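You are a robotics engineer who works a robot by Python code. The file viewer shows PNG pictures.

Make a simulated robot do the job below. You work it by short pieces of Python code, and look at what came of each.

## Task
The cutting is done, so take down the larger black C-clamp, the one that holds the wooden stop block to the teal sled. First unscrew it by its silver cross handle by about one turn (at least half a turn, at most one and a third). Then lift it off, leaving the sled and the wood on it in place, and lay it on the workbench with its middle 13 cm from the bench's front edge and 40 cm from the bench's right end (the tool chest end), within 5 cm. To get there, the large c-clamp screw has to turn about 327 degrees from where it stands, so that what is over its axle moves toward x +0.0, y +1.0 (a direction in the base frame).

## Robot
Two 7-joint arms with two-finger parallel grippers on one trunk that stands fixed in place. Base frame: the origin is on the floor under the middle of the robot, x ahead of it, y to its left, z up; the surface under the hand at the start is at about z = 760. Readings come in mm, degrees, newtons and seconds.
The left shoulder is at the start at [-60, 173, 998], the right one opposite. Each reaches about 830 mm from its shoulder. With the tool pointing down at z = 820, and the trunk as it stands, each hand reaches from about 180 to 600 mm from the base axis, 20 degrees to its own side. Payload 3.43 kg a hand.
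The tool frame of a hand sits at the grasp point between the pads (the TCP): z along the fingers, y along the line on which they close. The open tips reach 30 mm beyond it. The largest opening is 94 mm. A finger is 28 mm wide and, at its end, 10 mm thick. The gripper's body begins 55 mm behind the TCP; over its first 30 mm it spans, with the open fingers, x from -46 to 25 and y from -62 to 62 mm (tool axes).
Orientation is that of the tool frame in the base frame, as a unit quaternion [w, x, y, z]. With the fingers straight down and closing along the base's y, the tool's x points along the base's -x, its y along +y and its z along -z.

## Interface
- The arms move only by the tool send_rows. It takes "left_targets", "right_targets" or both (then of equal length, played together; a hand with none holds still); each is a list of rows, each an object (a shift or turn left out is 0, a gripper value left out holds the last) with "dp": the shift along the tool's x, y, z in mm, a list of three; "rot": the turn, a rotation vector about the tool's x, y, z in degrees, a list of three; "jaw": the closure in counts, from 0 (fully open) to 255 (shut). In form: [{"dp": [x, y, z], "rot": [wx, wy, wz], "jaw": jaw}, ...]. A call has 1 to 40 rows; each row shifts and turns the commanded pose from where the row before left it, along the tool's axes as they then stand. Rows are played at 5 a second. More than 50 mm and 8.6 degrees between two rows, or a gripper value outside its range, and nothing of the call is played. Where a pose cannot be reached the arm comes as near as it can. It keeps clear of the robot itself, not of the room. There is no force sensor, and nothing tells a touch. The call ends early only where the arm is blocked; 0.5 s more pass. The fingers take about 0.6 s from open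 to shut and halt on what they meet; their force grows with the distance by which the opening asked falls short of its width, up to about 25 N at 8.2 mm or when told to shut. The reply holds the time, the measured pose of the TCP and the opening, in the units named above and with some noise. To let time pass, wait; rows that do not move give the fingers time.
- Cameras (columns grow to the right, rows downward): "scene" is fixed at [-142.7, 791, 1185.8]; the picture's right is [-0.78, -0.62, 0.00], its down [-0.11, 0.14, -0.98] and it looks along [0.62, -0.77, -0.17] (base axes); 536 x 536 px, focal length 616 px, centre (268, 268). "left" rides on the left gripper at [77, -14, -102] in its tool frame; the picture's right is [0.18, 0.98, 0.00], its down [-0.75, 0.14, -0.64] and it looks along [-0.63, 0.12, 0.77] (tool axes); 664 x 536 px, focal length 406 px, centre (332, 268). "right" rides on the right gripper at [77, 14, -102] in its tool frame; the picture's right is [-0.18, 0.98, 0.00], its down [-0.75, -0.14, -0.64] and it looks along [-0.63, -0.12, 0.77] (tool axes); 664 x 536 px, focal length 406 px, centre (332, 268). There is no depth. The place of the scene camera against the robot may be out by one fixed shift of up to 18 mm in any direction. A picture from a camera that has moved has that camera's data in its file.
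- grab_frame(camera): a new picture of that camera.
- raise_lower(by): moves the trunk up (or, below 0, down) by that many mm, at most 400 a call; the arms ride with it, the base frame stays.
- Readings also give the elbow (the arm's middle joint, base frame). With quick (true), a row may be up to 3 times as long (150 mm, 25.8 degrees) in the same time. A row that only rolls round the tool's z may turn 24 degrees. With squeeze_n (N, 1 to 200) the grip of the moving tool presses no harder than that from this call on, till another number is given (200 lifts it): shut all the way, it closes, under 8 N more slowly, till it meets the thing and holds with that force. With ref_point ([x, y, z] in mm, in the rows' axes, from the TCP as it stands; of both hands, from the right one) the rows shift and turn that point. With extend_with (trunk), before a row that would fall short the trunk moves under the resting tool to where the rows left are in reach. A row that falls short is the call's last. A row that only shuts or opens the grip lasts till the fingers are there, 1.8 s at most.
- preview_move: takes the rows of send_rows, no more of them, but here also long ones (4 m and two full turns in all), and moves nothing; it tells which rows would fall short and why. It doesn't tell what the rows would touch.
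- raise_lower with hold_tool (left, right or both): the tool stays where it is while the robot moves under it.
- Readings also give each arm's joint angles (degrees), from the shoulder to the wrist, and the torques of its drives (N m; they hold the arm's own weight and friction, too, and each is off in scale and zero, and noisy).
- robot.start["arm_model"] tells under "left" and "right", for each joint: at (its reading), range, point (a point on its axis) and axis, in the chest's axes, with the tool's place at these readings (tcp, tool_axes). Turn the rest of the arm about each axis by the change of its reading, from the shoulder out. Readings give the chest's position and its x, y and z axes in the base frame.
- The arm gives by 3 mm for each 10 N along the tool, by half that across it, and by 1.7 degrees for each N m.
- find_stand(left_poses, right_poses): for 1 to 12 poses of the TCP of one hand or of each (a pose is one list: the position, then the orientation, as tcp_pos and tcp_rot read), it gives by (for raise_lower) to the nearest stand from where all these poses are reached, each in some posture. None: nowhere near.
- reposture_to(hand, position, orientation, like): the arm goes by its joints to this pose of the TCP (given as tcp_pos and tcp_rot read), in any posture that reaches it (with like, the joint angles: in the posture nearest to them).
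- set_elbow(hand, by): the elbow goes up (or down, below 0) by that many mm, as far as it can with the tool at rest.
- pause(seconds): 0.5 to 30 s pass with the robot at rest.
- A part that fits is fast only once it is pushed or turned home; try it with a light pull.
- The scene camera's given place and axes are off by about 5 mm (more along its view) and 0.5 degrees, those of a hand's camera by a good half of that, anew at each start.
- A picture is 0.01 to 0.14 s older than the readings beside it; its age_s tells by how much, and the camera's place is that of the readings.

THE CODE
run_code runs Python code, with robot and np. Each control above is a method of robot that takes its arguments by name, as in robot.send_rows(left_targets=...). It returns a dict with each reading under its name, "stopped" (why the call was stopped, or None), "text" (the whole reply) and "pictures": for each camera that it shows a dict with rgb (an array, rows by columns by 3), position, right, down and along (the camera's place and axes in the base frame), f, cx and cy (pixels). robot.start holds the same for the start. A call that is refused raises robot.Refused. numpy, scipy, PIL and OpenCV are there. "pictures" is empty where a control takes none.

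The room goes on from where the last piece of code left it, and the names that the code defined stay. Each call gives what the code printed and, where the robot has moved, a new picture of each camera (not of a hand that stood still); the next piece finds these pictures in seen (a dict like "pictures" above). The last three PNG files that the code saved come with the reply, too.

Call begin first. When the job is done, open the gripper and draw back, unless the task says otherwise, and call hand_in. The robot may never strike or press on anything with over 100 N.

Request:
begin()

```text
The code runs in /workdir/runs/start0.
time_s: 0.0
left_tcp_pos: [247.3, 351.0, 1141.9]
left_tcp_rot: [0.0, 0.0, 1.0, 0.0]
left_grip_width: 94.0
left_joint angles: [12.5, -10.9, 4.0, 87.2, -17.5, 91.7, -12.4]
left_joint torques: [-1.56, -6.97, 2.57, -4.83, -0.08, 0.06, 0.06]
left_elbow: [-39.9, 278.6, 1303.2]
right_tcp_pos: [297.3, 3.5, 1202.6]
right_tcp_rot: [0.0, -0.001, 1.0, 0.001]
right_grip_width: 94.1
right_joint angles: [-55.7, 21.1, -12.4, 60.4, -16.5, 106.1, 38.6]
right_joint torques: [-4.29, -8.48, 2.13, -5.35, -0.01, -0.05, -0.02]
right_elbow: [74.9, -162.7, 1293.3]
trunk travel left (down, up): [-275.0, 60.0]
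chest position: [-90.0, -0.2, 1001.8]
chest axes: [[0.9891, 0.0, -0.1472], [0.0, 1.0, 0.0], [0.1472, 0.0, 0.9891]]
at 0 s; pictures: scene, right, left
```

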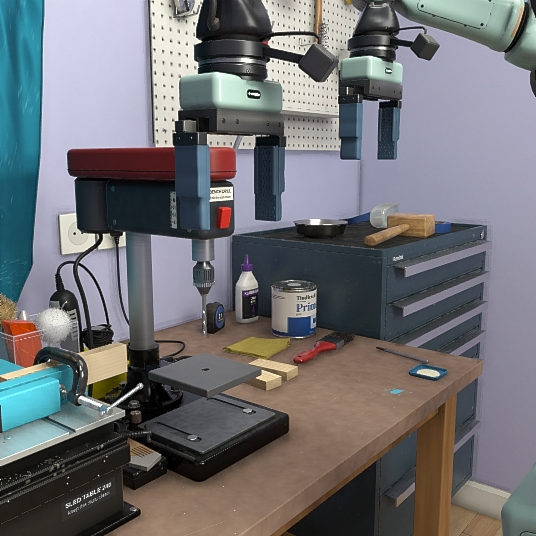

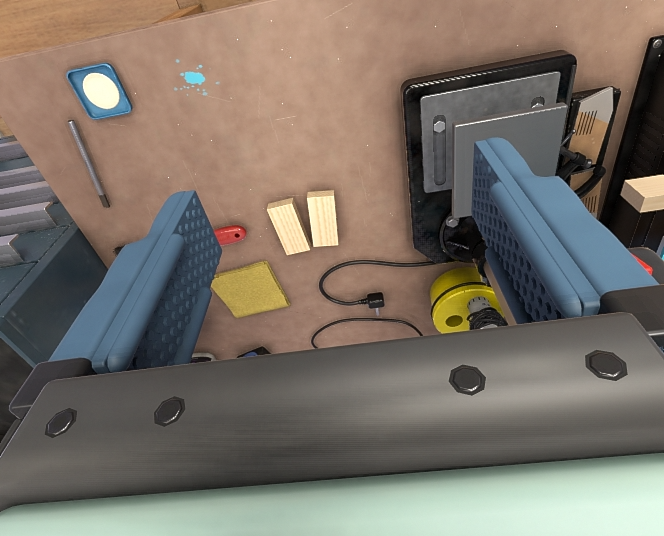

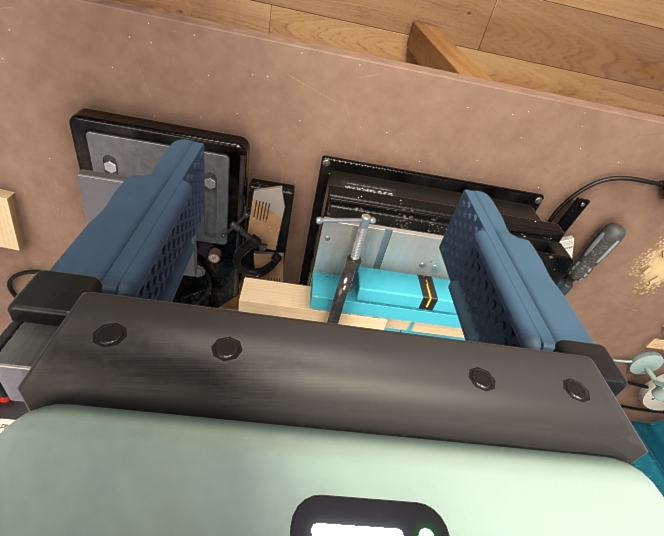

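```python
import json
from PIL import Image
s=robot.start
for k,v in s.items():
    if k!='pictures': print(k, v)
for c,p in s['pictures'].items():
    print(c,{k:v for k,v in p.items() if k!='rgb'})
im=Image.fromarray(s['pictures']['scene']['rgb']).crop((0,290,200,490)).resize((1000,1000),Image.LANCZOS); im.save('a.png')
im=Image.fromarray(s['pictures']['left']['rgb']).crop((220,140,480,350)).resize((1040,840),Image.LANCZOS); im.save('b.png')
```

```text
stopped None
text time_s: 0.0
left_tcp_pos: [247.3, 351.0, 1141.9]
left_tcp_rot: [0.0, 0.0, 1.0, 0.0]
left_grip_width: 94.0
left_joint angles: [12.5, -10.9, 4.0, 87.2, -17.5, 91.7, -12.4]
left_joint torques: [-1.56, -6.97, 2.57, -4.83, -0.08, 0.06, 0.06]
left_elbow: [-39.9, 278.6, 1303.2]
right_tcp_pos: [297.3, 3.5, 1202.6]
right_tcp_rot: [0.0, -0.001, 1.0, 0.001]
right_grip_width: 94.1
right_joint angles: [-55.7, 21.1, -12.4, 60.4, -16.5, 106.1, 38.6]
right_joint torques: [-4.29, -8.48, 2.13, -5.35, -0.01, -0.05, -0.02]
right_elbow: [74.9, -162.7, 1293.3]
trunk travel left (down, up): [-275.0, 60.0]
chest position: [-90.0, -0.2, 1001.8]
chest axes: [[0.9891, 0.0, -0.1472], [0.0, 1.0, 0.0], [0.1472, 0.0, 0.9891]]
time_s 0.0
left_tcp_pos [247.3, 351.0, 1141.9]
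left_tcp_rot [0.0, 0.0, 1.0, 0.0]
left_grip_width 94.0
left_joint angles [12.5, -10.9, 4.0, 87.2, -17.5, 91.7, -12.4]
left_joint torques [-1.56, -6.97, 2.57, -4.83, -0.08, 0.06, 0.06]
left_elbow [-39.9, 278.6, 1303.2]
right_tcp_pos [297.3, 3.5, 1202.6]
right_tcp_rot [0.0, -0.001, 1.0, 0.001]
right_grip_width 94.1
right_joint angles [-55.7, 21.1, -12.4, 60.4, -16.5, 106.1, 38.6]
right_joint torques [-4.29, -8.48, 2.13, -5.35, -0.01, -0.05, -0.02]
right_elbow [74.9, -162.7, 1293.3]
trunk travel left (down, up) [-275.0, 60.0]
chest position [-90.0, -0.2, 1001.8]
chest axes [[0.9891, 0.0, -0.1472], [0.0, 1.0, 0.0], [0.1472, 0.0, 0.9891]]
arm_model {'left': {'at': [12.51, -10.88, 3.99, 87.24, -17.54, 91.66, -12.37], 'range': [[-129.0, 129.0], [-84.0, 118.0], [-147.0, 147.0], [2.0, 147.0], [-164.0, 164.0], [-115.0, 115.0], [-172.0, 172.0]], 'point': [[30.0, 119.2, -148.5], [30.0, 173.4, 0.0], [12.2, 202.3, 90.6], [5.1, 276.7, 306.5], [88.4, 307.3, 355.9], [283.0, 350.7, 390.8], [293.3, 350.7, 321.5]], 'axis': [[0.0, 0.3429, 0.9394], [-0.2166, 0.9171, -0.3348], [0.1843, -0.2983, -0.9365], [-0.1493, 0.9333, -0.3267], [-0.9615, -0.2141, -0.1724], [-0.2119, 0.9768, -0.0315], [-0.1472, -0.0001, 0.9891]], 'slides': [False, False, False, False, False, False, False], 'tcp': [313.2, 350.7, 188.0], 'tool_axes': [[-0.9891, 0.0, -0.1472], [0.0, 1.0, 0.0001], [0.1472, 0.0001, -0.9891]]}, 'right': {'at': [-55.66, 21.06, -12.42, 60.4, -16.53, 106.09, 38.63], 'range': [[-129.0, 129.0], [-84.0, 118.0], [-147.0, 147.0], [2.0, 147.0], [-164.0, 164.0], [-115.0, 115.0], [-172.0, 172.0]], 'point': [[30.0, -119.2, -148.5], [30.0, -173.4, 0.0], [49.6, -177.4, 94.6], [119.9, -161.4, 311.4], [180.9, -118.1, 380.2], [322.8, 3.3, 458.1], [333.1, 3.3, 388.9]], 'axis': [[0.0, 0.3429, -0.9394], [-0.8257, 0.5299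, 0.1934], [0.2028, -0.0412, 0.9784], [-0.6932, 0.6997, 0.1731], [0.7016, 0.5998, 0.3848], [-0.6175, 0.7812, -0.0919], [0.1473, 0.0, -0.9891]], 'slides': [False, False, False, False, False, False, False], 'tcp': [353.0, 3.3, 255.3], 'tool_axes': [[-0.9891, 0.0, -0.1473], [0.0, 1.0, 0.0], [0.1473, 0.0, -0.9891]]}}
scene {'position': array([-142.7,  791. , 1185.8]), 'right': array([-0.7808, -0.6248,  0.    ]), 'down': array([-0.1086,  0.1358, -0.9848]), 'along': array([ 0.6153, -0.7689, -0.1739]), 'f': 616.3, 'cx': 268.0, 'cy': 268.0, 'age_s': 0.132}
right {'position': array([ 220.9,   17.6, 1305.7]), 'right': array([1.843e-01, 9.829e-01, 2.000e-04]), 'down': array([ 0.7539, -0.1415,  0.6415]), 'along': array([ 0.6305, -0.1182, -0.7671]), 'f': 405.5, 'cx': 332.0, 'cy': 268.0, 'age_s': 0.135}
left {'position': array([ 170.5,  336.3, 1245.2]), 'right': array([-1.829e-01,  9.831e-01, -5.000e-04]), 'down': array([0.753 , 0.1405, 0.6428]), 'along': array([ 0.632 ,  0.1172, -0.766 ]), 'f': 405.5, 'cx': 332.0, 'cy': 268.0, 'age_s': 0.127}
at 0 s; pictures: a.png, b.png
```

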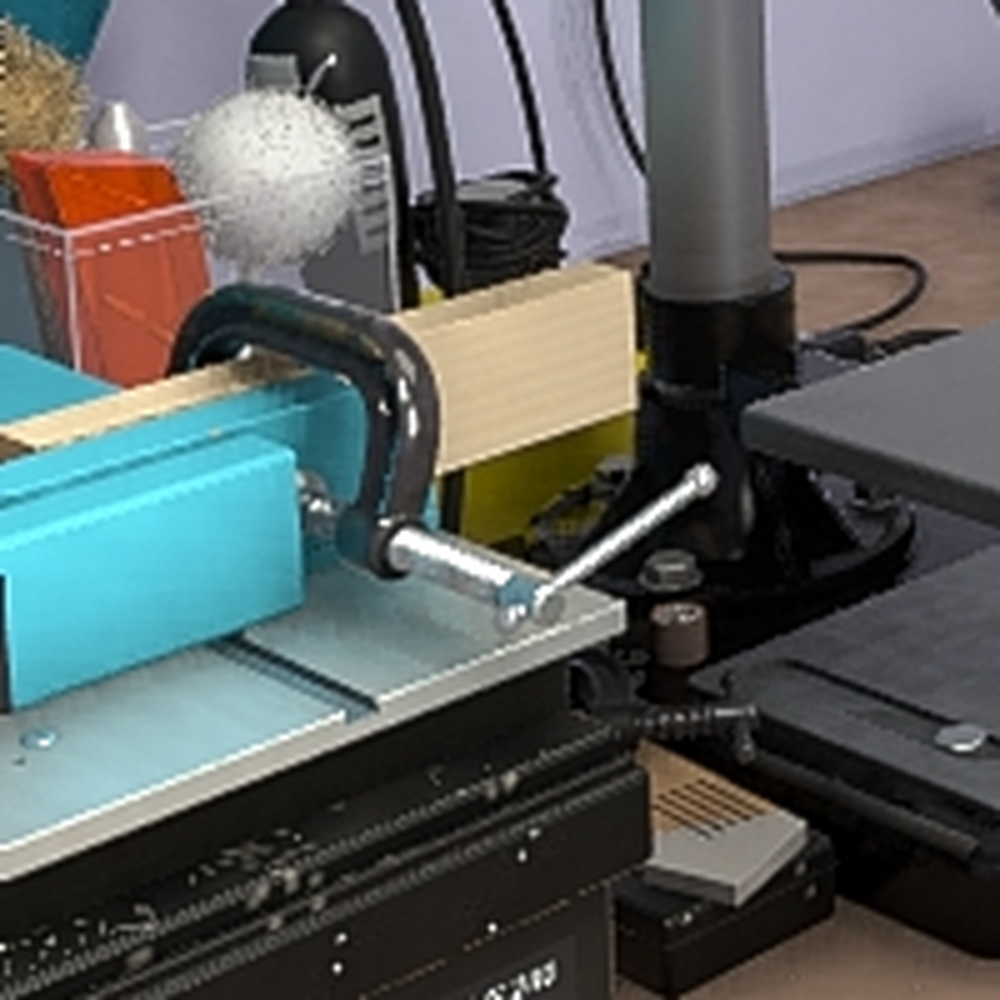

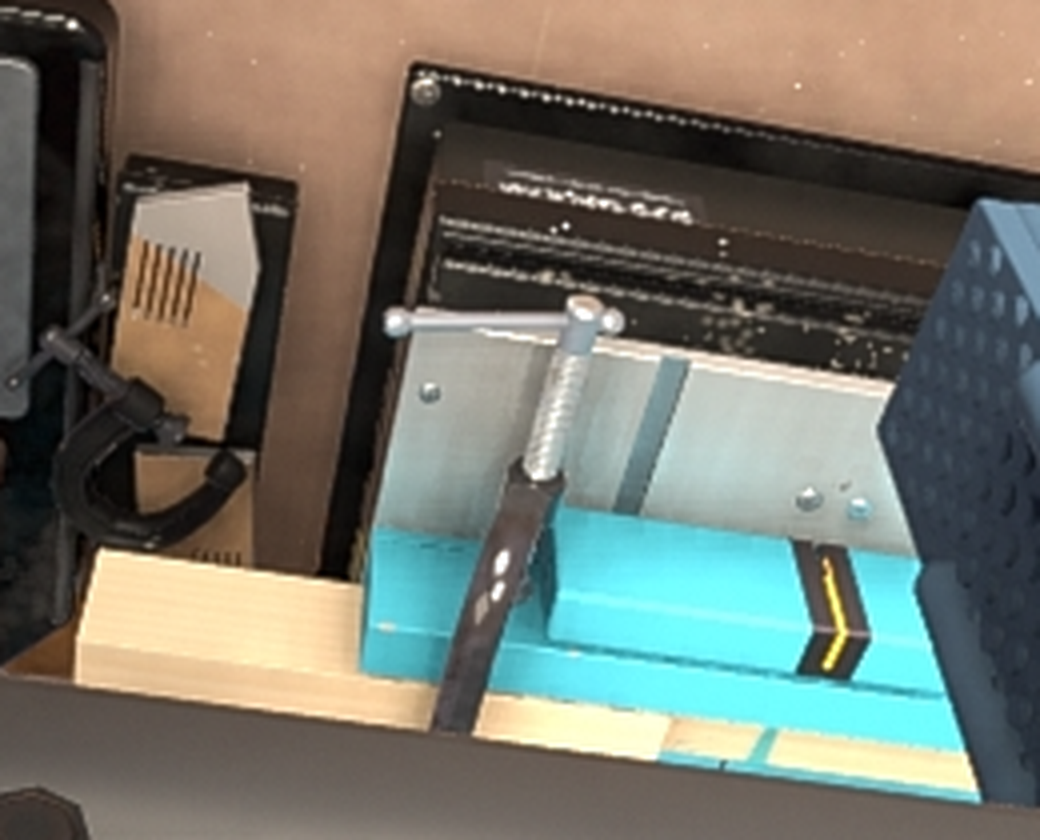

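```python
from scipy.spatial.transform import Rotation as Rot
np.set_printoptions(precision=1,suppress=True)
def ray(p,u,v):
    d=np.array(p['along'])+np.array(p['right'])*(u-p['cx'])/p['f']+np.array(p['down'])*(v-p['cy'])/p['f']
    return np.array(p['position'],float),d/np.linalg.norm(d)
def tri(*obs):
    A=np.zeros((3,3));b=np.zeros(3);rs=[]
    for p,u,v in obs:
        o,d=ray(p,u,v);M=np.eye(3)-np.outer(d,d);A+=M;b+=M@o;rs.append((o,d))
    x=np.linalg.solve(A,b)
    return x,[round(float(np.linalg.norm(np.cross(x-o,d))),1) for o,d in rs]
def onz(p,u,v,z):
    o,d=ray(p,u,v);return o+d*(z-o[2])/d[2]
def proj(p,x):
    r=np.array(x)-p['position'];z=r@p['along']
    return np.array([p['cx']+p['f']*(r@p['right'])/z,p['cy']+p['f']*(r@p['down'])/z])
def crop(p,box,k,name):
    Image.fromarray(p['rgb']).crop(box).resize(((box[2]-box[0])*k,(box[3]-box[1])*k),Image.LANCZOS).save(name)
S0,L0,R0=[s['pictures'][c] for c in('scene','left','right')]
print('long',tri((S0,140.4,386),(L0,319.5,220.75)))
print('short',tri((S0,102.4,413),(L0,373,220.5)))
print('hub',tri((S0,106,410.5),(L0,365.5,220)))
print('nut',tri((S0,79,399.4),(L0,355,258.75)))
print('wood corner',tri((S0,126.2,343.4),(L0,239,303)))
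for uv in[(0,57),(260,0),(100,35)]: print('R edge',onz(R0,*uv,760))
for uv in[(130,5),(410,66),(660,120)]: print('L edge',onz(L0,*uv,760))
for uv in[(0,90),(110,270)]: print('R end',onz(R0,*uv,760))
for uv in[(482,360),(260,521),(370,338)]: print('S',onz(S0,*uv,760))
```

```text
long (array([378. , 364.6, 933.3]), [3.6, 3.6])
short (array([378.2, 416.5, 918.3]), [3.7, 3.7])
hub (array([379.9, 409.8, 918.1]), [4.5, 4.5])
nut (array([428.4, 410.3, 918.3]), [4.5, 4.5])
wood corner (array([486.5, 297.4, 945.8]), [3.7, 3.7])
R edge [ 264.2 -403.3  760. ]
R edge [266.5 -73.7 760. ]
R edge [ 265.  -270.3  760. ]
L edge [266.8 146.1 760. ]
L edge [269.5 441.8 760. ]
L edge [271.9 753.7 760. ]
R end [ 298.3 -430.3  760. ]
R end [ 601.8 -451.7  760. ]
S [ 292.5 -490.2  760. ]
S [285.1 271.8 760. ]
S [ 563.2 -485.8  760. ]
at 0 s; pictures: none, as the robot has not moved
```

```python
def q2R(q): return Rot.from_quat([q[1],q[2],q[3],q[0]])
def R2q(R): x=R.as_quat(); return [float(x[3]),float(x[0]),float(x[1]),float(x[2])]
def axR(x=None,y=None,z=None):
    n=lambda v:np.array(v,float)/np.linalg.norm(v)
    z=n(z)
    if y is not None: y=n(np.array(y,float)-z*np.dot(y,z)); x=np.cross(y,z)
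    else: x=n(np.array(x,float)-z*np.dot(x,z)); y=np.cross(z,x)
    return Rot.from_matrix(np.c_[x,y,z])
DOWN=axR(y=[0,1,0],z=[0,0,-1])
cmd={h:(np.array(s[h+'_tcp_pos'],float),q2R(s[h+'_tcp_rot'])) for h in('left','right')}
last=s
def mkrows(p0,R0_,p1,R1,step=30,astep=7,jaw=None):
    p1=np.array(p1,float);rv=(R0_.inv()*R1).as_rotvec(degrees=True)
    n=int(max(1,np.ceil(np.linalg.norm(p1-p0)/step),np.ceil(np.linalg.norm(rv)/astep)))
    rows=[];R=R0_
    for i in range(n):
        r={'dp':[float(a) for a in R.inv().apply((p1-p0)/n)],'rot':[float(a) for a in rv/n]}
        if jaw is not None:r['jaw']=jaw
        rows.append(r);R=R*Rot.from_rotvec(rv/n,degrees=True)
    return rows
def rep(r,h):
    p=np.array(r[h+'_tcp_pos']);R=q2R(r[h+'_tcp_rot'])
    print(h,'t',r['time_s'],'pos',p,'err',p-cmd[h][0],'aerr',(R*cmd[h][1].inv()).as_rotvec(degrees=True),'w',r[h+'_grip_width'],'stop',r['stopped'])
    print('   j',r[h+'_joint angles'],'tq',r[h+'_joint torques'],'elb',r[h+'_elbow'])
def sync(h,r=None):
    r=r or last;cmd[h]=(np.array(r[h+'_tcp_pos'],float),q2R(r[h+'_tcp_rot']))
def go(h,p,R=None,step=30,astep=7,jaw=None,quiet=False,**kw):
    global last
    p0,Ra=cmd[h];R=Ra if R is None else R
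    rows=mkrows(p0,Ra,p,R,step,astep,jaw)
    for i in range(0,len(rows),40):
        r=robot.send_rows(**{h+'_targets':rows[i:i+40]},**kw);last=r
        if r['stopped']: break
    cmd[h]=(np.array(p,float),R)
    if not quiet or r['stopped']:rep(r,h)
    if r['stopped']: print(r['text']);sync(h);raise RuntimeError('stopped')
    return r
def prev(h,*poses):
    p0,Ra=cmd[h];rows=[]
    for p,R in poses:
        rows+=mkrows(p0,Ra,p,R,120,30);p0,Ra=np.array(p,float),R
    r=robot.preview_move(**{h+'_targets':rows});print(r['text']);return r
def jaw(h,j,n=1,**kw):
    global last
    last=robot.send_rows(**{h+'_targets':[{'jaw':j}]*n},**kw);rep(last,h);return last
def shot(c): return robot.grab_frame(camera=c)['pictures'][c]
print('chuck/drill', tri((S0,141,345),(L0,190,290)))
print('table corner',tri((S0,261,369),(R0,454,125)))
r=go('left',[400,420,1075],DOWN)
print(r['pictures'].keys())
L1=shot('left')
```

```text
chuck/drill (array([509.5, 244.6, 922.8]), [12.1, 12.1])
table corner (array([405. , 117.4, 879.5]), [4.0, 4.0])
left t 2.0 pos [ 399.6  421.9 1074.4] err [-0.4  1.9 -0.6] aerr [0. 0. 0.] w 94.0 stop None
   j [15.8, 22.9, 0.5, 48.8, -16.9, 94.1, -20.3] tq [-3.65, -14.58, 1.92, -4.65, -0.16, -0.03, 0.08] elb [129.3, 310.7, 1225.0]
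dict_keys([])
at 2 s; pictures: scene, left
```

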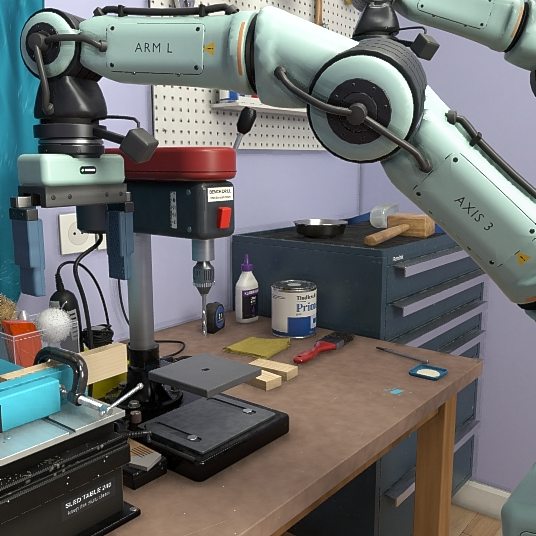

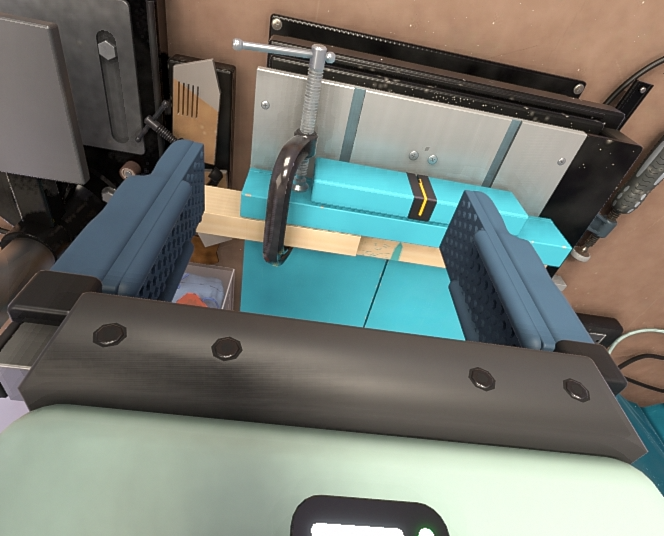

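```python
crop(L1,(210,20,410,290),4,'a.png')
# camera straight over the clamp, looking more downward
Rv=Rot.from_rotvec([0,22,0],degrees=True)*DOWN
print(Rv.as_matrix())
prev('left',([430,440,1050],Rv))
```

```text
[[-0.9  0.  -0.4]
 [ 0.   1.   0. ]
 [ 0.4  0.  -0.9]]
left hand would fall short: row 1 (row 1: joint 6 at its end (1 is at the shoulder); short by 27.0 mm and 13.0 degrees; no clear posture reaches the last pose from here; it does with the tool turned by [20.0, -21.0, -8.0] degrees about the base axes; with extend_with the robot looks for a place from which the rows are in reach)
at 2 s; pictures: scene, a.png
```

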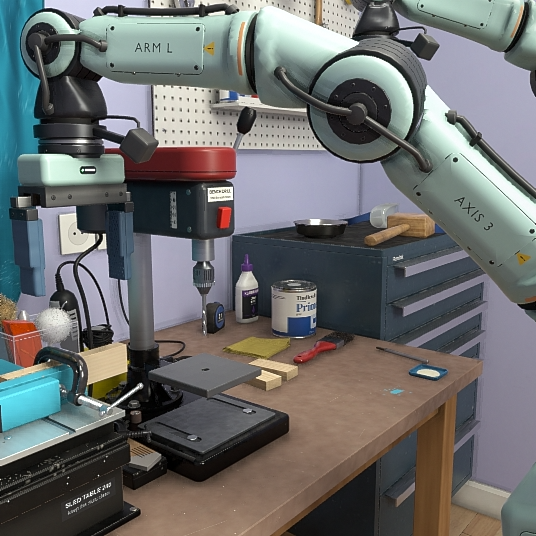

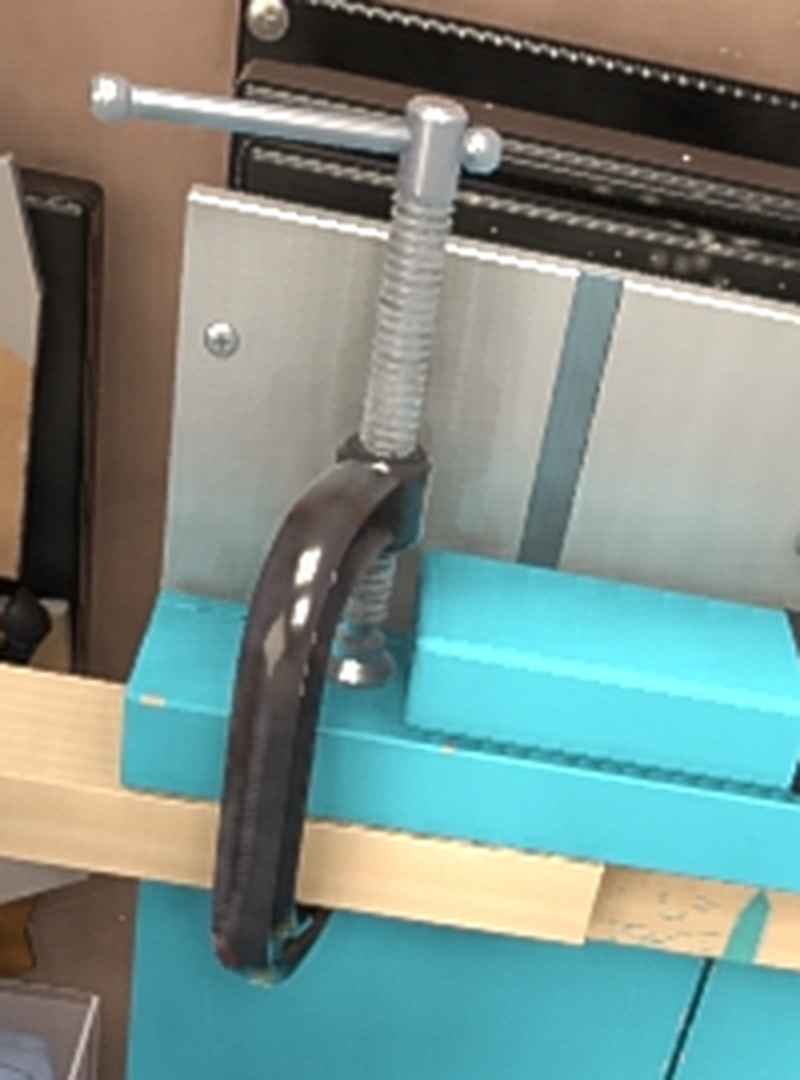

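```python
Rv=Rot.from_rotvec([0,0,-90],degrees=True)*Rot.from_rotvec([0,0,0],degrees=True)*DOWN
Rv=Rot.from_rotvec([-15,0,0],degrees=True)*Rv
print(Rv.as_matrix())
r=prev('left',([440,500,1050],Rv))
```

```text
[[-0.   1.   0. ]
 [ 1.   0.  -0.3]
 [-0.3 -0.  -1. ]]
left hand would fall short: row 3, 4 (row 3: the arm is stretched; short by 23.0 mm and 22.0 degrees; no clear posture reaches the last pose from here; it does with the tool turned by [21.0, -20.0, 5.0] degrees about the base axes; with extend_with the robot looks for a place from which the rows are in reach)
at 2 s; pictures: scene
```

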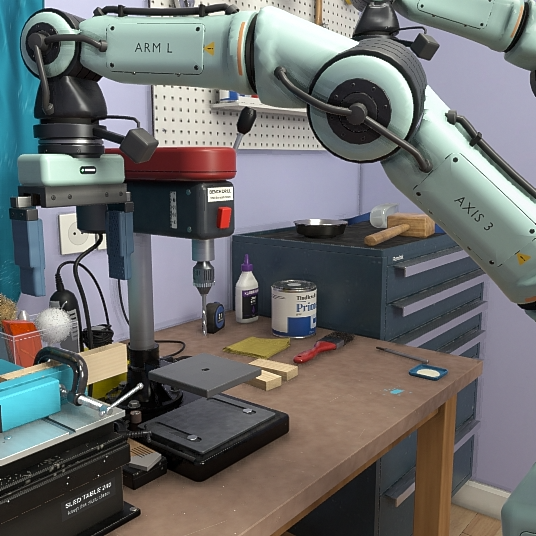

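```python
Rv=Rot.from_rotvec([0,-25,0],degrees=True)*Rot.from_rotvec([0,0,-90],degrees=True)*DOWN
print(Rv.as_matrix())
r=prev('left',([420,470,1030],Rv))
if 'short' not in r['text']:
    go('left',[420,470,1030],Rv); L2=shot('left')
```

```text
[[-0.   0.9  0.4]
 [ 1.   0.   0. ]
 [-0.   0.4 -0.9]]
every row is in reach
left t 5.4 pos [ 421.7  469.3 1030. ] err [ 1.7 -0.7  0. ] aerr [-0.1  0.  -0.3] w 94.0 stop None
   j [36.8, 13.1, 12.2, 73.8, -4.3, 54.9, -121.0] tq [-2.28, -14.38, 2.81, -5.11, 0.18, -0.47, 0.01] elb [69.5, 332.7, 1248.0]
at 5 s; pictures: scene, left
```

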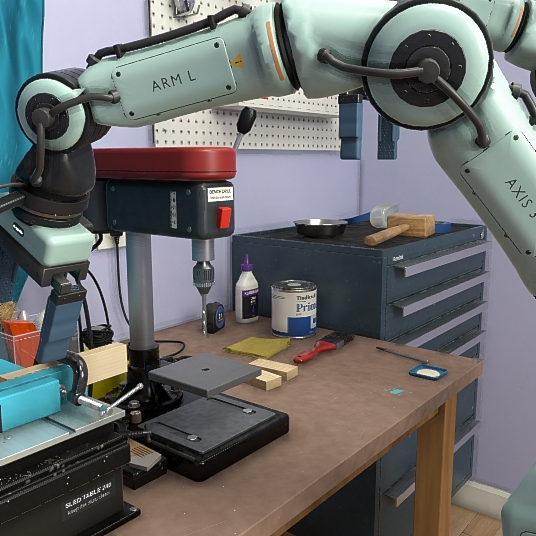

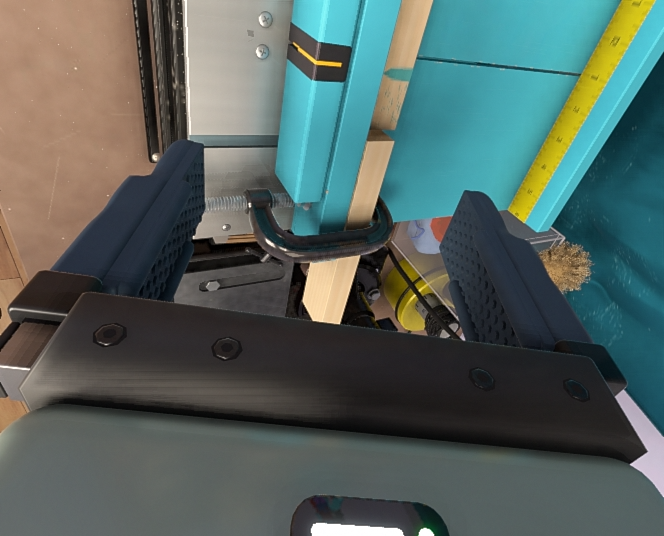

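```python
crop(L2,(190,110,430,300),4,'a.png')
go('left',[340,440,1040],Rv,quiet=True)
Rv2=Rot.from_rotvec([0,-45,0],degrees=True)*DOWN
r=prev('left',([330,420,1000],Rv2))
if 'short' not in r['text']:
    go('left',[330,420,1000],Rv2); L3=shot('left')
```

```text
every row is in reach
left t 9.9 pos [331.7 421.2 999.7] err [ 1.7  1.2 -0.3] aerr [0.1 0.1 0. ] w 94.0 stop None
   j [40.9, -8.6, 3.1, 118.7, 52.1, 25.1, -87.0] tq [-1.87, -9.59, 1.46, -4.75, 0.33, -0.08, 0.02] elb [-23.2, 274.4, 1304.3]
at 10 s; pictures: scene, left, a.png
```

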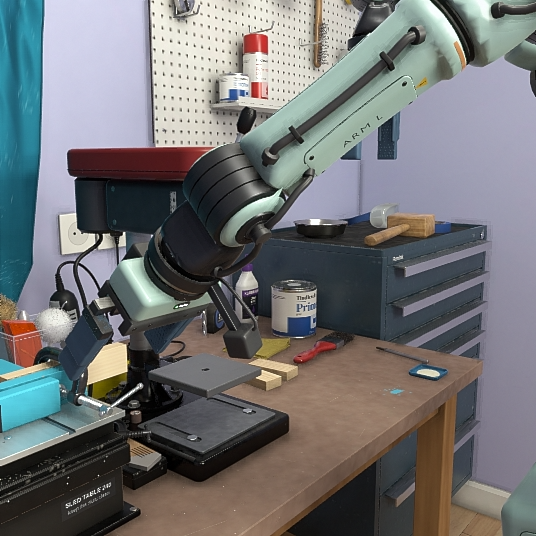

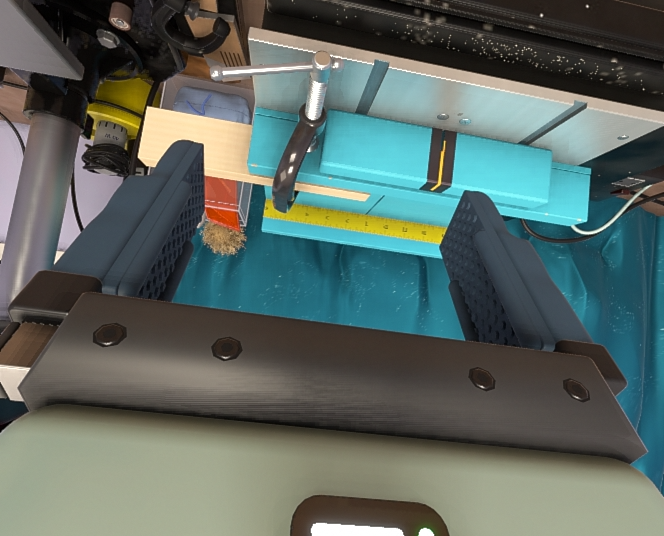

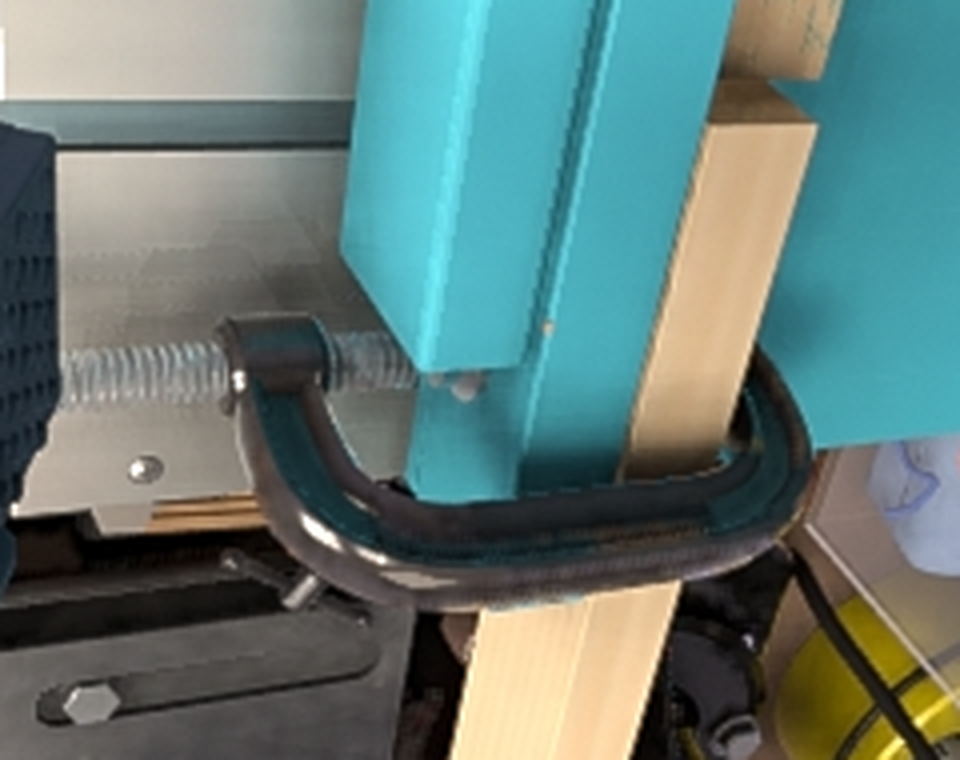

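```python
crop(L3,(200,20,400,220),5,'a.png')
for P in (L1,L2,L3): print(P['position'],P['along'],P['age_s'])
```

```text
[ 322.2  408.9 1175.6] [ 0.6  0.1 -0.8] 0.137
[ 362.9  547.1 1116.9] [ 0.4 -0.6 -0.6] 0.119
[ 203.5  406.3 1018.3] [ 1.   0.1 -0.1] 0.137
at 10 s; pictures: a.png
```

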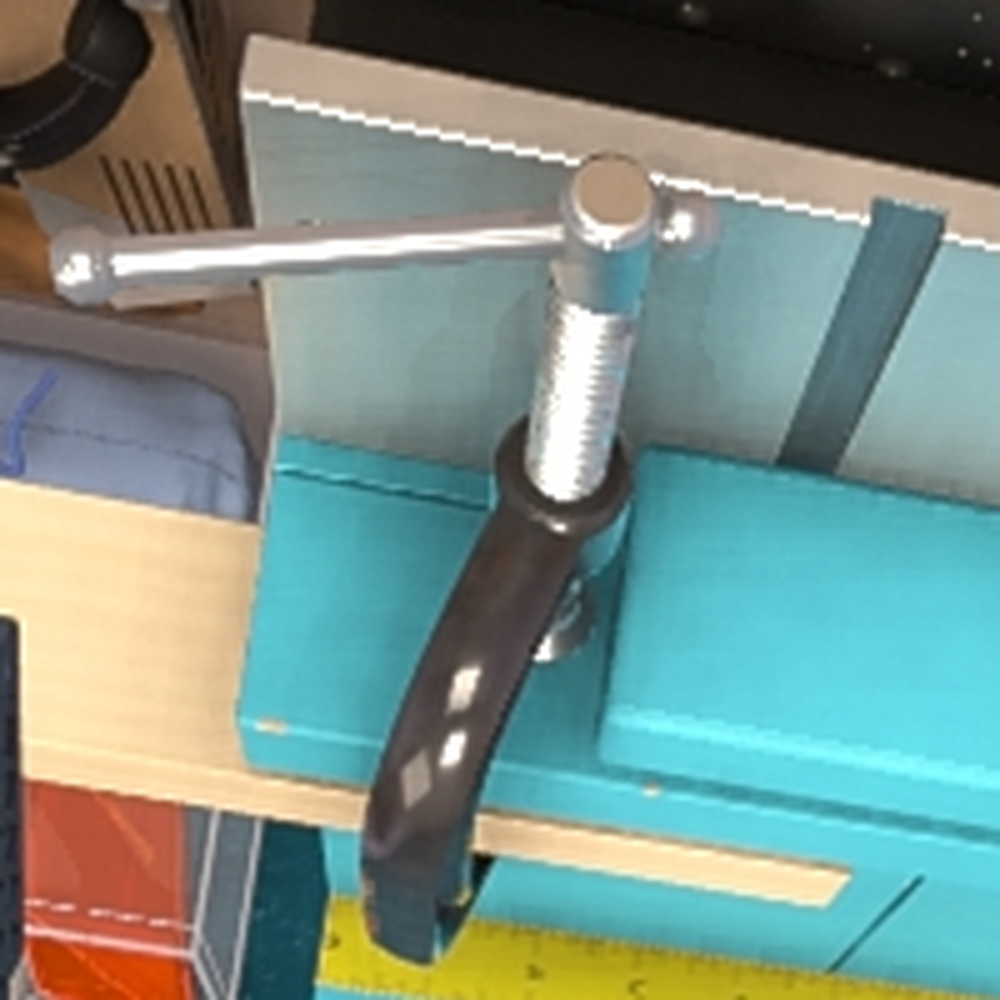

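```python
print('long',tri((L3,216.8,73.2),(L1,237.5,44),(L0,319.5,220.75)))
print('short',tri((L3,337.6,64.4),(L1,330.5,57.5),(L0,373,220.5)))
print('hubface',tri((L3,322.2,58),(L1,319.25,47),(L0,365.75,215.5)))
print('nut',tri((L3,312.6,114),(L1,305.75,133.75),(L2,248,201.25)))
print('tablecorner',tri((L3,248.6,38.6),(L1,257.5,67)))
print('fencecorner',tri((L3,247.6,163.6),(L1,241.25,193.75)))
print('stop far',tri((L3,366.6,201),(L1,356.25,255.75),(L2,394.25,141)))
print('stop near',tri((L3,370,195),(L1,360.5,237),(L2,367,140.75)))
print('pad',tri((L3,309.5,146),(L1,300,187)))
print('guard corner top',tri((L3,320.5,163),(L1,314.5,180.5),(L2,296.5,202)))
print('guard corner bot',tri((L3,329,109.5),(L1,316.5,157.5),(L2,275.5,173)))
print('table screw',tri((L1,265.25,105),(L2,226.25,227)))
print('base screw',tri((L1,277,24),(L0,326.2,162.5)),tri((L1,277,24),(L2,154,157)))
```

```text
long (array([381. , 365. , 922.1]), [0.7, 1.3, 1.7])
short (array([381.2, 417.9, 906.7]), [0.3, 1.0, 1.2])
hubface (array([376.6, 410. , 907.7]), [0.8, 1.2, 1.8])
nut (array([429.5, 410.8, 909.3]), [0.2, 0.6, 0.6])
tablecorner (array([397.9, 374.1, 892.4]), [0.0, 0.0])
fencecorner (array([469.1, 373.8, 931.9]), [0.4, 0.4])
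stop far (array([505.1, 461.7, 934.5]), [1.5, 0.2, 1.4])
stop near (array([487.7, 461. , 934. ]), [0.8, 0.2, 0.6])
pad (array([466.7, 412.5, 913.6]), [0.3, 0.3])
guard corner top (array([452.3, 420.8, 929.1]), [0.1, 0.7, 0.7])
guard corner bot (array([451.5, 421.1, 894.1]), [0.5, 0.3, 0.7])
table screw (array([421. , 380.9, 892.9]), [0.3, 0.3])
base screw (array([394.2, 371.7, 767.6]), [1.6, 1.6]) (array([390.8, 374.1, 776.9]), [0.9, 0.9])
at 10 s; pictures: none, as the robot has not moved
```

```python
from scipy.optimize import least_squares
AM=s['arm_model']
def chest(r): return np.array(r['chest position'],float),np.array(r['chest axes'],float).T
def fk(h,q,r=None):
    r=r or last;m=AM[h];R=np.eye(3);t=np.zeros(3);pts=[]
    for i in range(7):
        p=np.array(m['point'][i]);a=np.array(m['axis'][i]);a=a/np.linalg.norm(a)
        pts.append(R@p+t)
        Ri=Rot.from_rotvec(a*np.radians(q[i]-m['at'][i])).as_matrix()
        t=t+R@(p-Ri@p);R=R@Ri
    c,C=chest(r)
    T=np.array(m['tool_axes']).T
    return c+C@(R@np.array(m['tcp'])+t),Rot.from_matrix(C@R@T),[c+C@p for p in pts]
print(last['chest position'],last['chest axes'])
p,R,pts=fk('left',last['left_joint angles']);print(p,last['left_tcp_pos'],(R*cmd['left'][1].inv()).as_rotvec(degrees=True),pts[3],pts[5])
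def ik(h,p,R,q0,fix=None):
    rg=np.array(AM[h]['range'])
    def f(q):
        a,b,_=fk(h,q);e=list(a-p)+list(3*(b*R.inv()).as_rotvec(degrees=True))
        if fix: e+=[ (q[i]-v) for i,v in fix.items()]
        return np.r_[e,0.002*(q-q0)]
    o=least_squares(f,np.clip(q0,rg[:,0]+1,rg[:,1]-1),bounds=(rg[:,0],rg[:,1]));return o.x,np.linalg.norm(o.fun[:-7])
H0=axR(y=[0,1,0],z=[1,0,0])
def HR(th): return Rot.from_rotvec([-th,0,0],degrees=True)*H0
rng=np.random.default_rng(0)
sol=[]
rg=np.array(AM['left']['range'])
for th in(-74,106):
  for k in range(40):
    q,e=ik('left',np.array([358,410,909.]),HR(th),rng.uniform(rg[:,0],rg[:,1]))
    if e<0.5 and q[6]<-60: sol.append((th,q,fk('left',q)[2][3]))
for th,q,el in sorted(sol,key=lambda a:a[1][6]): print(th,q,el)
```

```text
[-90.0, -0.2, 1001.8] [[0.9891, 0.0, -0.1472], [0.0, 1.0, 0.0], [0.1472, 0.0, 0.9891]]
[330.3 420.  999.4] [331.7, 421.2, 999.7] [0.  0.  0.1] [ -23.6  274.9 1303.2] [ 185.3  419.7 1144.4]
-74 [ 107.8   89.2   95.2  129.2  -10.2  -19.  -172. ] [-139.7  474.3  906.4]
-74 [ 108.    86.9   94.   129.2  -16.1  -19.6 -164.8] [-138.8  477.8  917.9]
-74 [ 108.2   83.7   92.2  129.2  -23.5  -20.7 -155.4] [-136.8  482.   934.2]
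-74 [ 108.3   78.3   89.2  129.2  -33.7  -23.5 -142. ] [-131.7  487.6  961.5]
-74 [ -71.8  -76.   -92.1  129.2  -37.2  -24.9 -137.1] [-128.8  489.4  973.3]
-74 [ -72.   -72.   -94.5  129.2  -42.2  -27.7 -129.7] [-122.8  491.5  993.6]
106 [ -72.1  -71.   -95.1  129.2  136.7   28.4 -128. ] [-121.   491.9  998.6]
-74 [ -74.8  -57.  -104.2  129.2  -52.4  -39.8 -109.8] [ -89.7  488.8 1066.3]
-74 [ 101.4   47.8   68.   129.2  -54.7  -48.1 -101. ] [ -61.   478.4 1107.4]
106 [ 99.6  44.8  64.8 129.2 125.   51.  -98.3] [ -50.1  473.3 1120.1]
-74 [ -82.   -42.5 -117.7  129.2  -55.2  -53.2  -96.3] [ -41.5  469.  1129.3]
106 [ 94.9  39.   57.7 129.2 124.8  56.7 -93.4] [ -27.3  461.3 1142.8]
-74 [ 87.2  33.1  47.2 129.2 -54.7 -63.3 -88.1] [   0.8  444.2 1164.9]
-74 [ 77.8  28.8  35.5 129.2 -53.8 -68.8 -83.7] [  26.   427.1 1179.9]
-74 [ 57.2  24.7  11.5 129.2 -51.5 -77.4 -76.9] [  66.4  396.6 1195.6]
106 [ 51.9  24.4   5.3 129.2 129.1  79.2 -75.3] [  75.4  389.2 1197.7]
106 [ 47.3  24.3   0.1 129.2 129.7  80.8 -74. ] [  83.   382.9 1199.1]
106 [ 46.9  24.3  -0.4 129.2 129.7  80.9 -73.9] [  83.7  382.3 1199.2]
-74 [ 43.2  24.4  -4.5 129.2 -49.8 -82.2 -72.9] [  89.8  377.2 1200.1]
106 [ 43.   24.4  -4.8 129.2 130.2  82.2 -72.8] [  90.1  376.9 1200.1]
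-74 [ 36.   24.8 -12.8 129.2 -48.8 -84.6 -70.7] [ 101.9  366.7 1201.1]
106 [ 30.7  25.5 -18.9 129.2 132.1  86.5 -69.1] [ 111.1  358.4 1201.2]
-74 [ 100.1  118.   114.2  129.2 -133.2   31.5  -67. ] [-113.5  400.6  772.3]
106 [100.2 118.  114.2 129.2  46.8 -31.5 -67. ] [-113.6  400.6  772.3]
106 [100.2 118.  114.2 129.2  46.8 -31.5 -67. ] [-113.6  400.6  772.3]
106 [ 24.5  26.6 -26.2 129.2 133.2  88.8 -66.9] [ 122.5  347.9 1200.6]
at 10 s; pictures: none, as the robot has not moved
```

```python
go('left',[270,440,1080],DOWN)
Rv=Rot.from_rotvec([0,0,-140],degrees=True)*DOWN
r=prev('left',([230,470,1080],Rv))
if 'short' not in r['text']:
    go('left',[230,470,1080],Rv,astep=8); L4=shot('left')
```

```text
left t 11.9 pos [ 268.3  440.7 1080.1] err [-1.7  0.7  0.1] aerr [0.1 0.  0. ] w 94.0 stop None
   j [51.2, -2.1, 24.3, 83.2, -13.0, 82.1, -28.3] tq [-2.17, -10.1, 2.03, -5.32, -0.18, 0.14, 0.06] elb [11.2, 292.1, 1291.7]
every row is in reach
left t 18.4 pos [ 230.5  470.3 1078.2] err [ 0.5  0.3 -1.8] aerr [ 0.  -0.1 -0.2] w 94.0 stop None
   j [-62.2, -25.7, -63.5, 85.4, -42.7, 94.2, -150.5] tq [-1.04, 7.26, 5.51, -3.41, -0.17, 0.12, 0.01] elb [-56.3, 393.4, 1235.5]
at 18 s; pictures: scene, left
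```

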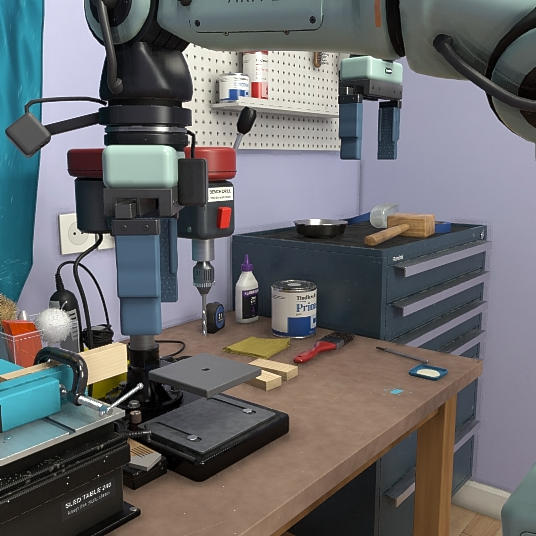

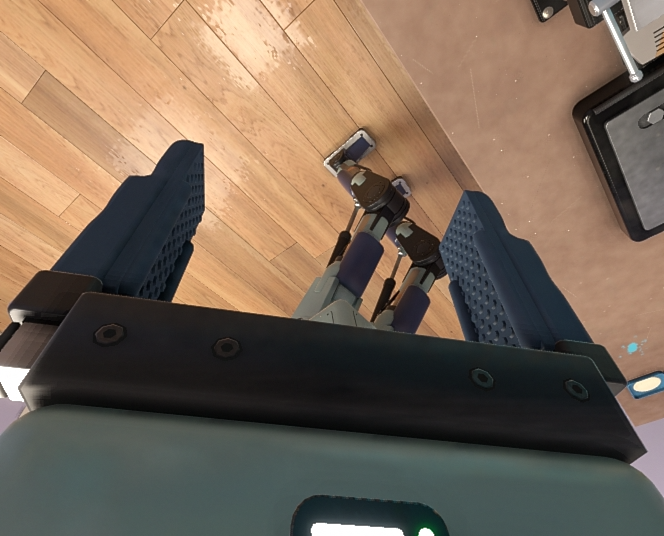

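```python
q0=np.array(last['left_joint angles'])
for P,el in(([280,430,1000],None),([280,430,960],None),([300,410,909],None),([360,402,911],None)):
  for j7 in(-130,-150,-165):
    for seed in ([-72,-76,-92,129,-37,-25,-137],[108,80,90,129,-30,-22,-150]):
        q,e=ik('left',np.array(P,float),HR(-74),np.array(seed,float),fix={6:j7})
        print(P,j7,q,round(e,1),fk('left',q)[2][3])
```

```text
[280, 430, 1000] -130 [ -50.8  -71.9  -73.6  137.8  -30.6  -13.3 -130. ] 0.0 [-221.7  451.9 1036.5]
[280, 430, 1000] -130 [ 129.    72.2  106.3  137.7  -30.6  -13.2 -130.2] 0.7 [-221.3  452.3 1034.9]
[280, 430, 1000] -150 [ -52.1  -76.   -71.9  137.8  -12.4  -11.6 -150. ] 0.0 [-223.5  453.1 1013.6]
[280, 430, 1000] -150 [ 127.9   76.   108.1  137.8  -12.4  -11.6 -150. ] 0.0 [-223.5  453.1 1013.6]
[280, 430, 1000] -165 [ -53.   -78.7  -70.8  137.8    1.4  -11.3 -165. ] 0.0 [-223.8  453.4  998.7]
[280, 430, 1000] -165 [ 126.9   78.7  109.2  137.8    1.5  -11.3 -165. ] 0.0 [-223.8  453.4  998.7]
[280, 430, 960] -130 [ -53.1  -76.6  -80.5  137.3  -38.6  -14.1 -130. ] 0.0 [-220.4  455.3 1003.7]
[280, 430, 960] -130 [ 126.9   76.6   99.5  137.3  -38.5  -14.1 -130. ] 0.0 [-220.4  455.3 1003.7]
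[280, 430, 960] -150 [ -54.   -81.3  -78.3  137.3  -20.6  -11.5 -150. ] 0.0 [-223.2  453.1  978.6]
[280, 430, 960] -150 [ 126.    81.3  101.7  137.3  -20.6  -11.5 -150. ] 0.0 [-223.2  453.1  978.6]
[280, 430, 960] -165 [ -54.6  -84.   -77.1  137.3   -6.8  -10.8 -165. ] 0.0 [-223.9  451.3  963.9]
[280, 430, 960] -165 [ 125.4   84.   103.   137.3   -6.7  -10.8 -165. ] 0.0 [-223.9  451.3  963.8]
[300, 410, 909] -130 [ -60.2  -77.6  -91.7  136.5  -46.6  -22.2 -130. ] 0.0 [-189.7  470.2  980.7]
[300, 410, 909] -130 [ 119.7   77.6   88.3  136.5  -46.6  -22.2 -130. ] 0.0 [-189.7  470.2  980.7]
[300, 410, 909] -150 [ -60.3  -84.   -88.   136.8  -30.5  -17.9 -148.9] 2.3 [-197.2  463.2  948.4]
[300, 410, 909] -150 [ 119.7   85.5   92.2  136.5  -30.3  -16.9 -150. ] 0.0 [-198.7  461.   940.2]
[300, 410, 909] -165 [ -60.3  -84.   -86.2  137.3  -18.1  -17.6 -160.2] 9.7 [-196.9  463.5  949.5]
[300, 410, 909] -165 [ 119.5   89.8   94.3  136.5  -17.3  -15.  -165. ] 0.0 [-201.2  454.6  918.8]
[360, 402, 911] -130 [ -72.9  -70.5  -95.2  130.3  -41.   -29.9 -130. ] 0.0 [-116.4  492.7 1000.3]
[360, 402, 911] -130 [ 107.1   70.5   84.8  130.3  -41.   -29.9 -130. ] 0.0 [-116.4  492.7 1000.3]
[360, 402, 911] -150 [ -72.5  -80.7  -89.5  130.3  -27.2  -23.7 -150. ] 0.0 [-130.2  486.2  948.8]
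[360, 402, 911] -150 [ 107.5   80.7   90.5  130.3  -27.2  -23.7 -150. ] 0.0 [-130.2  486.2  948.7]
[360, 402, 911] -165 [ -72.6  -84.   -86.8  130.6  -16.1  -22.4 -162.7] 3.9 [-132.8  482.7  932.4]
[360, 402, 911] -165 [ 107.3   86.5   93.7  130.3  -15.7  -21.4 -165. ] 0.0 [-134.5  479.2  919.3]
at 18 s; pictures: none, as the robot has not moved
```

```python
P=np.array([250,470,1080.])
for seed in ([-60,-60,-70,129,-30,-20,-140],[120,60,100,129,-30,-20,-140]):
    q,e=ik('left',P,HR(-74),np.array(seed,float),fix={6:-140});print(q,e)
    for t in np.linspace(0,1,9):
        a,b,pts=fk('left',q0+(q-q0)*t);print('  ',a,pts[5],pts[3])
```

```text
[ -42.6  -70.6  -58.4  130.3   -8.6    2.  -140. ] 0.00011248730940837613
   [ 230.2  469.7 1078.6] [ 230.2  469.6 1283.6] [ -55.7  393.4 1235.5]
   [ 246.2  462.8 1050.5] [ 209.5  487.4 1250.7] [ -78.2  410.3 1218.1]
   [ 260.6  452.8 1033.8] [ 187.1  499.4 1219.4] [-102.1  423.6 1199.3]
   [ 272.4  443.6 1028. ] [ 163.4  505.9 1190.1] [-127.1  433.4 1179.3]
   [ 280.3  437.9 1031.4] [ 139.2  507.3 1163. ] [-152.6  439.4 1158.2]
   [ 283.   437.7 1041.6] [ 114.8  504.  1138.4] [-178.3  441.6 1136.2]
   [ 279.2  443.5 1055.2] [  90.8  496.4 1116.3] [-203.6  440.1 1113.5]
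   [ 268.3  454.8 1069. ] [  67.4  484.9 1096.9] [-228.   435.  1090.1]
   [ 250.  470. 1080.] [  45.  470. 1080.] [-251.2  426.3 1066.3]
[ 129.    79.1  120.5  126.3  -21.5    6.9 -135.3] 25.281195435100493
   [ 230.2  469.7 1078.6] [ 230.2  469.6 1283.6] [ -55.7  393.4 1235.5]
   [ 273.   417.5 1110.5] [ 256.6  371.8 1309.7] [ -38.3  325.7 1282.8]
   [ 327.5  360.3 1048.5] [ 317.6  301.3 1244.6] [  21.9  284.8 1290.7]
   [349.3 312.1 925.9] [ 357.9  278.5 1128. ] [  89.1  291.7 1259.8]
   [333.7 259.8 815.4] [ 354.8  287.3 1017.5] [ 125.3  343.2 1202. ]
   [325.2 212.2 776.8] [322.7 314.2 954.6] [ 105.7  415.8 1134.6]
   [349.6 222.  822.9] [274.5 365.3 948.8] [  25.9  476.4 1073.9]
   [356.3 327.5 931.8] [193.4 438.3 988.4] [ -98.1  493.7 1030.5]
   [ 261.5  475.1 1076.7] [  58.   490.8 1057.1] [-234.2  446.9 1006.9]
at 18 s; pictures: none, as the robot has not moved
```

```python
def repost(h,P,R,like):
    global last
    last=robot.reposture_to(hand=h,position=[float(a) for a in P],orientation=R2q(R),like=[float(a) for a in like])
    cmd[h]=(np.array(P,float),R);rep(last,h);return last
P=np.array([270,440,1000.])
q,e=ik('left',P,HR(-74),np.array([-52,-76,-72,137,-12,-12,-150.]),fix={6:-150});print(q,e)
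for t in np.linspace(0,1,7):
    a,b,pts=fk('left',q0+(q-q0)*t);print('  ',a,pts[5],pts[3])
repost('left',P,HR(-74),q)
go('left',[310,402,911],HR(-74))
```

```text
[ -50.2  -77.5  -71.2  136.9  -12.7   -8.3 -150. ] 1.1105776572871656e-05
   [ 230.2  469.7 1078.6] [ 230.2  469.6 1283.6] [ -55.7  393.4 1235.5]
   [ 252.8  462.1 1029.3] [ 203.   496.7 1225.2] [ -86.2  420.5 1205.8]
   [272.6 446.5 999.8] [ 173.8  509.2 1168.1] [-117.9  440.6 1171.9]
   [287.  432.3 988.9] [ 144.3  508.  1115.2] [-149.7  453.3 1134.5]
   [292.8 426.  990.8] [ 115.9  494.6 1068.5] [-180.5  458.5 1094.5]
   [287.4 429.5 997.2] [  89.4  471.2 1029.8] [-209.1  456.1 1052.6]
   [ 270.  440. 1000.] [  65.  440. 1000.] [-234.5  446.6 1009.7]
left t 21.5 pos [270.4 440.4 999.2] err [ 0.4  0.4 -0.8] aerr [ 0.4 -0.   0.1] w 94.0 stop None
   j [-50.0, -76.7, -71.2, 136.8, -16.4, -8.5, -146.1] tq [1.55, 9.16, 7.6, 0.67, -0.19, -0.24, 0.0] elb [-231.4, 447.9, 1011.9]
left t 22.9 pos [311.2 401.8 909.4] err [ 1.2 -0.2 -1.6] aerr [ 0.4 -0.   0.1] w 94.0 stop None
   j [-62.7, -75.1, -93.0, 136.7, -45.0, -25.6, -130.6] tq [0.9, 10.54, 7.05, 2.26, -0.46, -0.71, 0.08] elb [-172.5, 480.0, 992.3]
at 23 s; pictures: scene, left
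```

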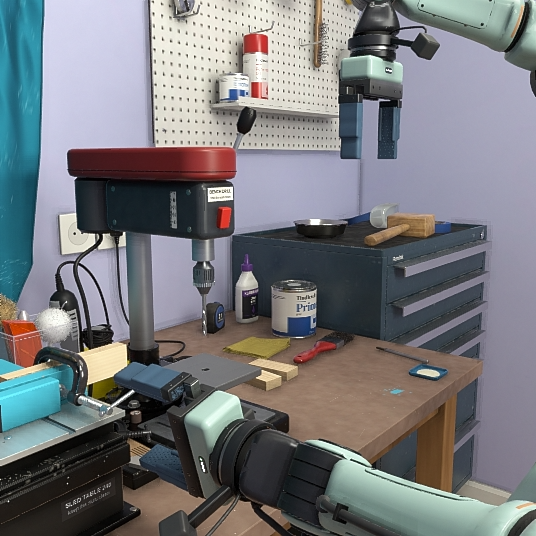

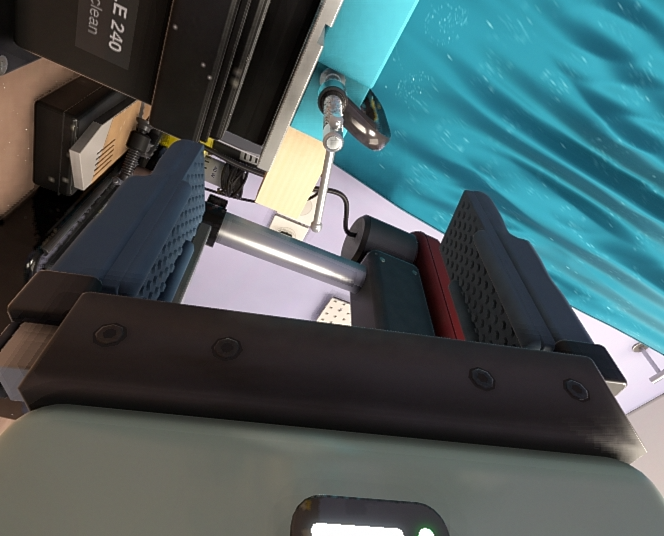

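```python
AX=np.array([410.3,909.0])
def hp(th,x,off=8,ax=None):
    ax=AX if ax is None else ax
    R=HR(th);return np.array([x,ax[0],ax[1]])+R.apply([-off,0,0]),R
def path_rows(h,poses):
    p0,Ra=cmd[h];rows=[]
    for p,R in poses:
        rows.append({'dp':[float(a) for a in Ra.inv().apply(p-p0)],'rot':[float(a) for a in (Ra.inv()*R).as_rotvec(degrees=True)]});p0,Ra=np.array(p,float),R
    return rows
def follow(h,poses,quiet=False,**kw):
    global last
    rows=path_rows(h,poses)
    for i in range(0,len(rows),40):
        last=robot.send_rows(**{h+'_targets':rows[i:i+40]},**kw)
        if last['stopped']: print(last['text']);sync(h);raise RuntimeError('stopped')
    cmd[h]=(np.array(poses[-1][0],float),poses[-1][1])
    if not quiet:rep(last,h)
    return last
go('left',*hp(-74,325))
r=robot.set_elbow(hand='left',by=-45);last=r;rep(r,'left')
poses=[hp(t,325) for t in np.linspace(-74,260,41)[1:]]
print(robot.preview_move(left_targets=path_rows('left',poses))['text'])
```

```text
left t 23.7 pos [325.8 402.4 910.3] err [ 0.8 -0.2 -0.9] aerr [-0.   0.3 -0.1] w 94.0 stop None
   j [-65.9, -71.2, -94.5, 134.9, -45.4, -28.6, -127.1] tq [-0.04, 10.72, 7.28, 1.44, -0.45, -0.77, 0.01] elb [-154.1, 485.3, 1004.2]
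left t 24.9 pos [325.3 403.2 911.3] err [0.3 0.6 0.1] aerr [-0.   0.3 -0.1] w 94.0 stop None
   j [-65.5, -80.3, -90.0, 134.9, -33.3, -22.4, -144.2] tq [0.7, 10.59, 7.92, 2.18, -0.49, -0.37, 0.1] elb [-163.9, 476.6, 962.4]
left hand would fall short: row 40 (row 40: joint 2, 7 at its end (1 is at the shoulder); short by 0.0 mm and 8.0 degrees; another posture of the arm reaches the last pose; with extend_with the robot looks for a place from which the rows are in reach)
at 25 s; pictures: scene, left
```

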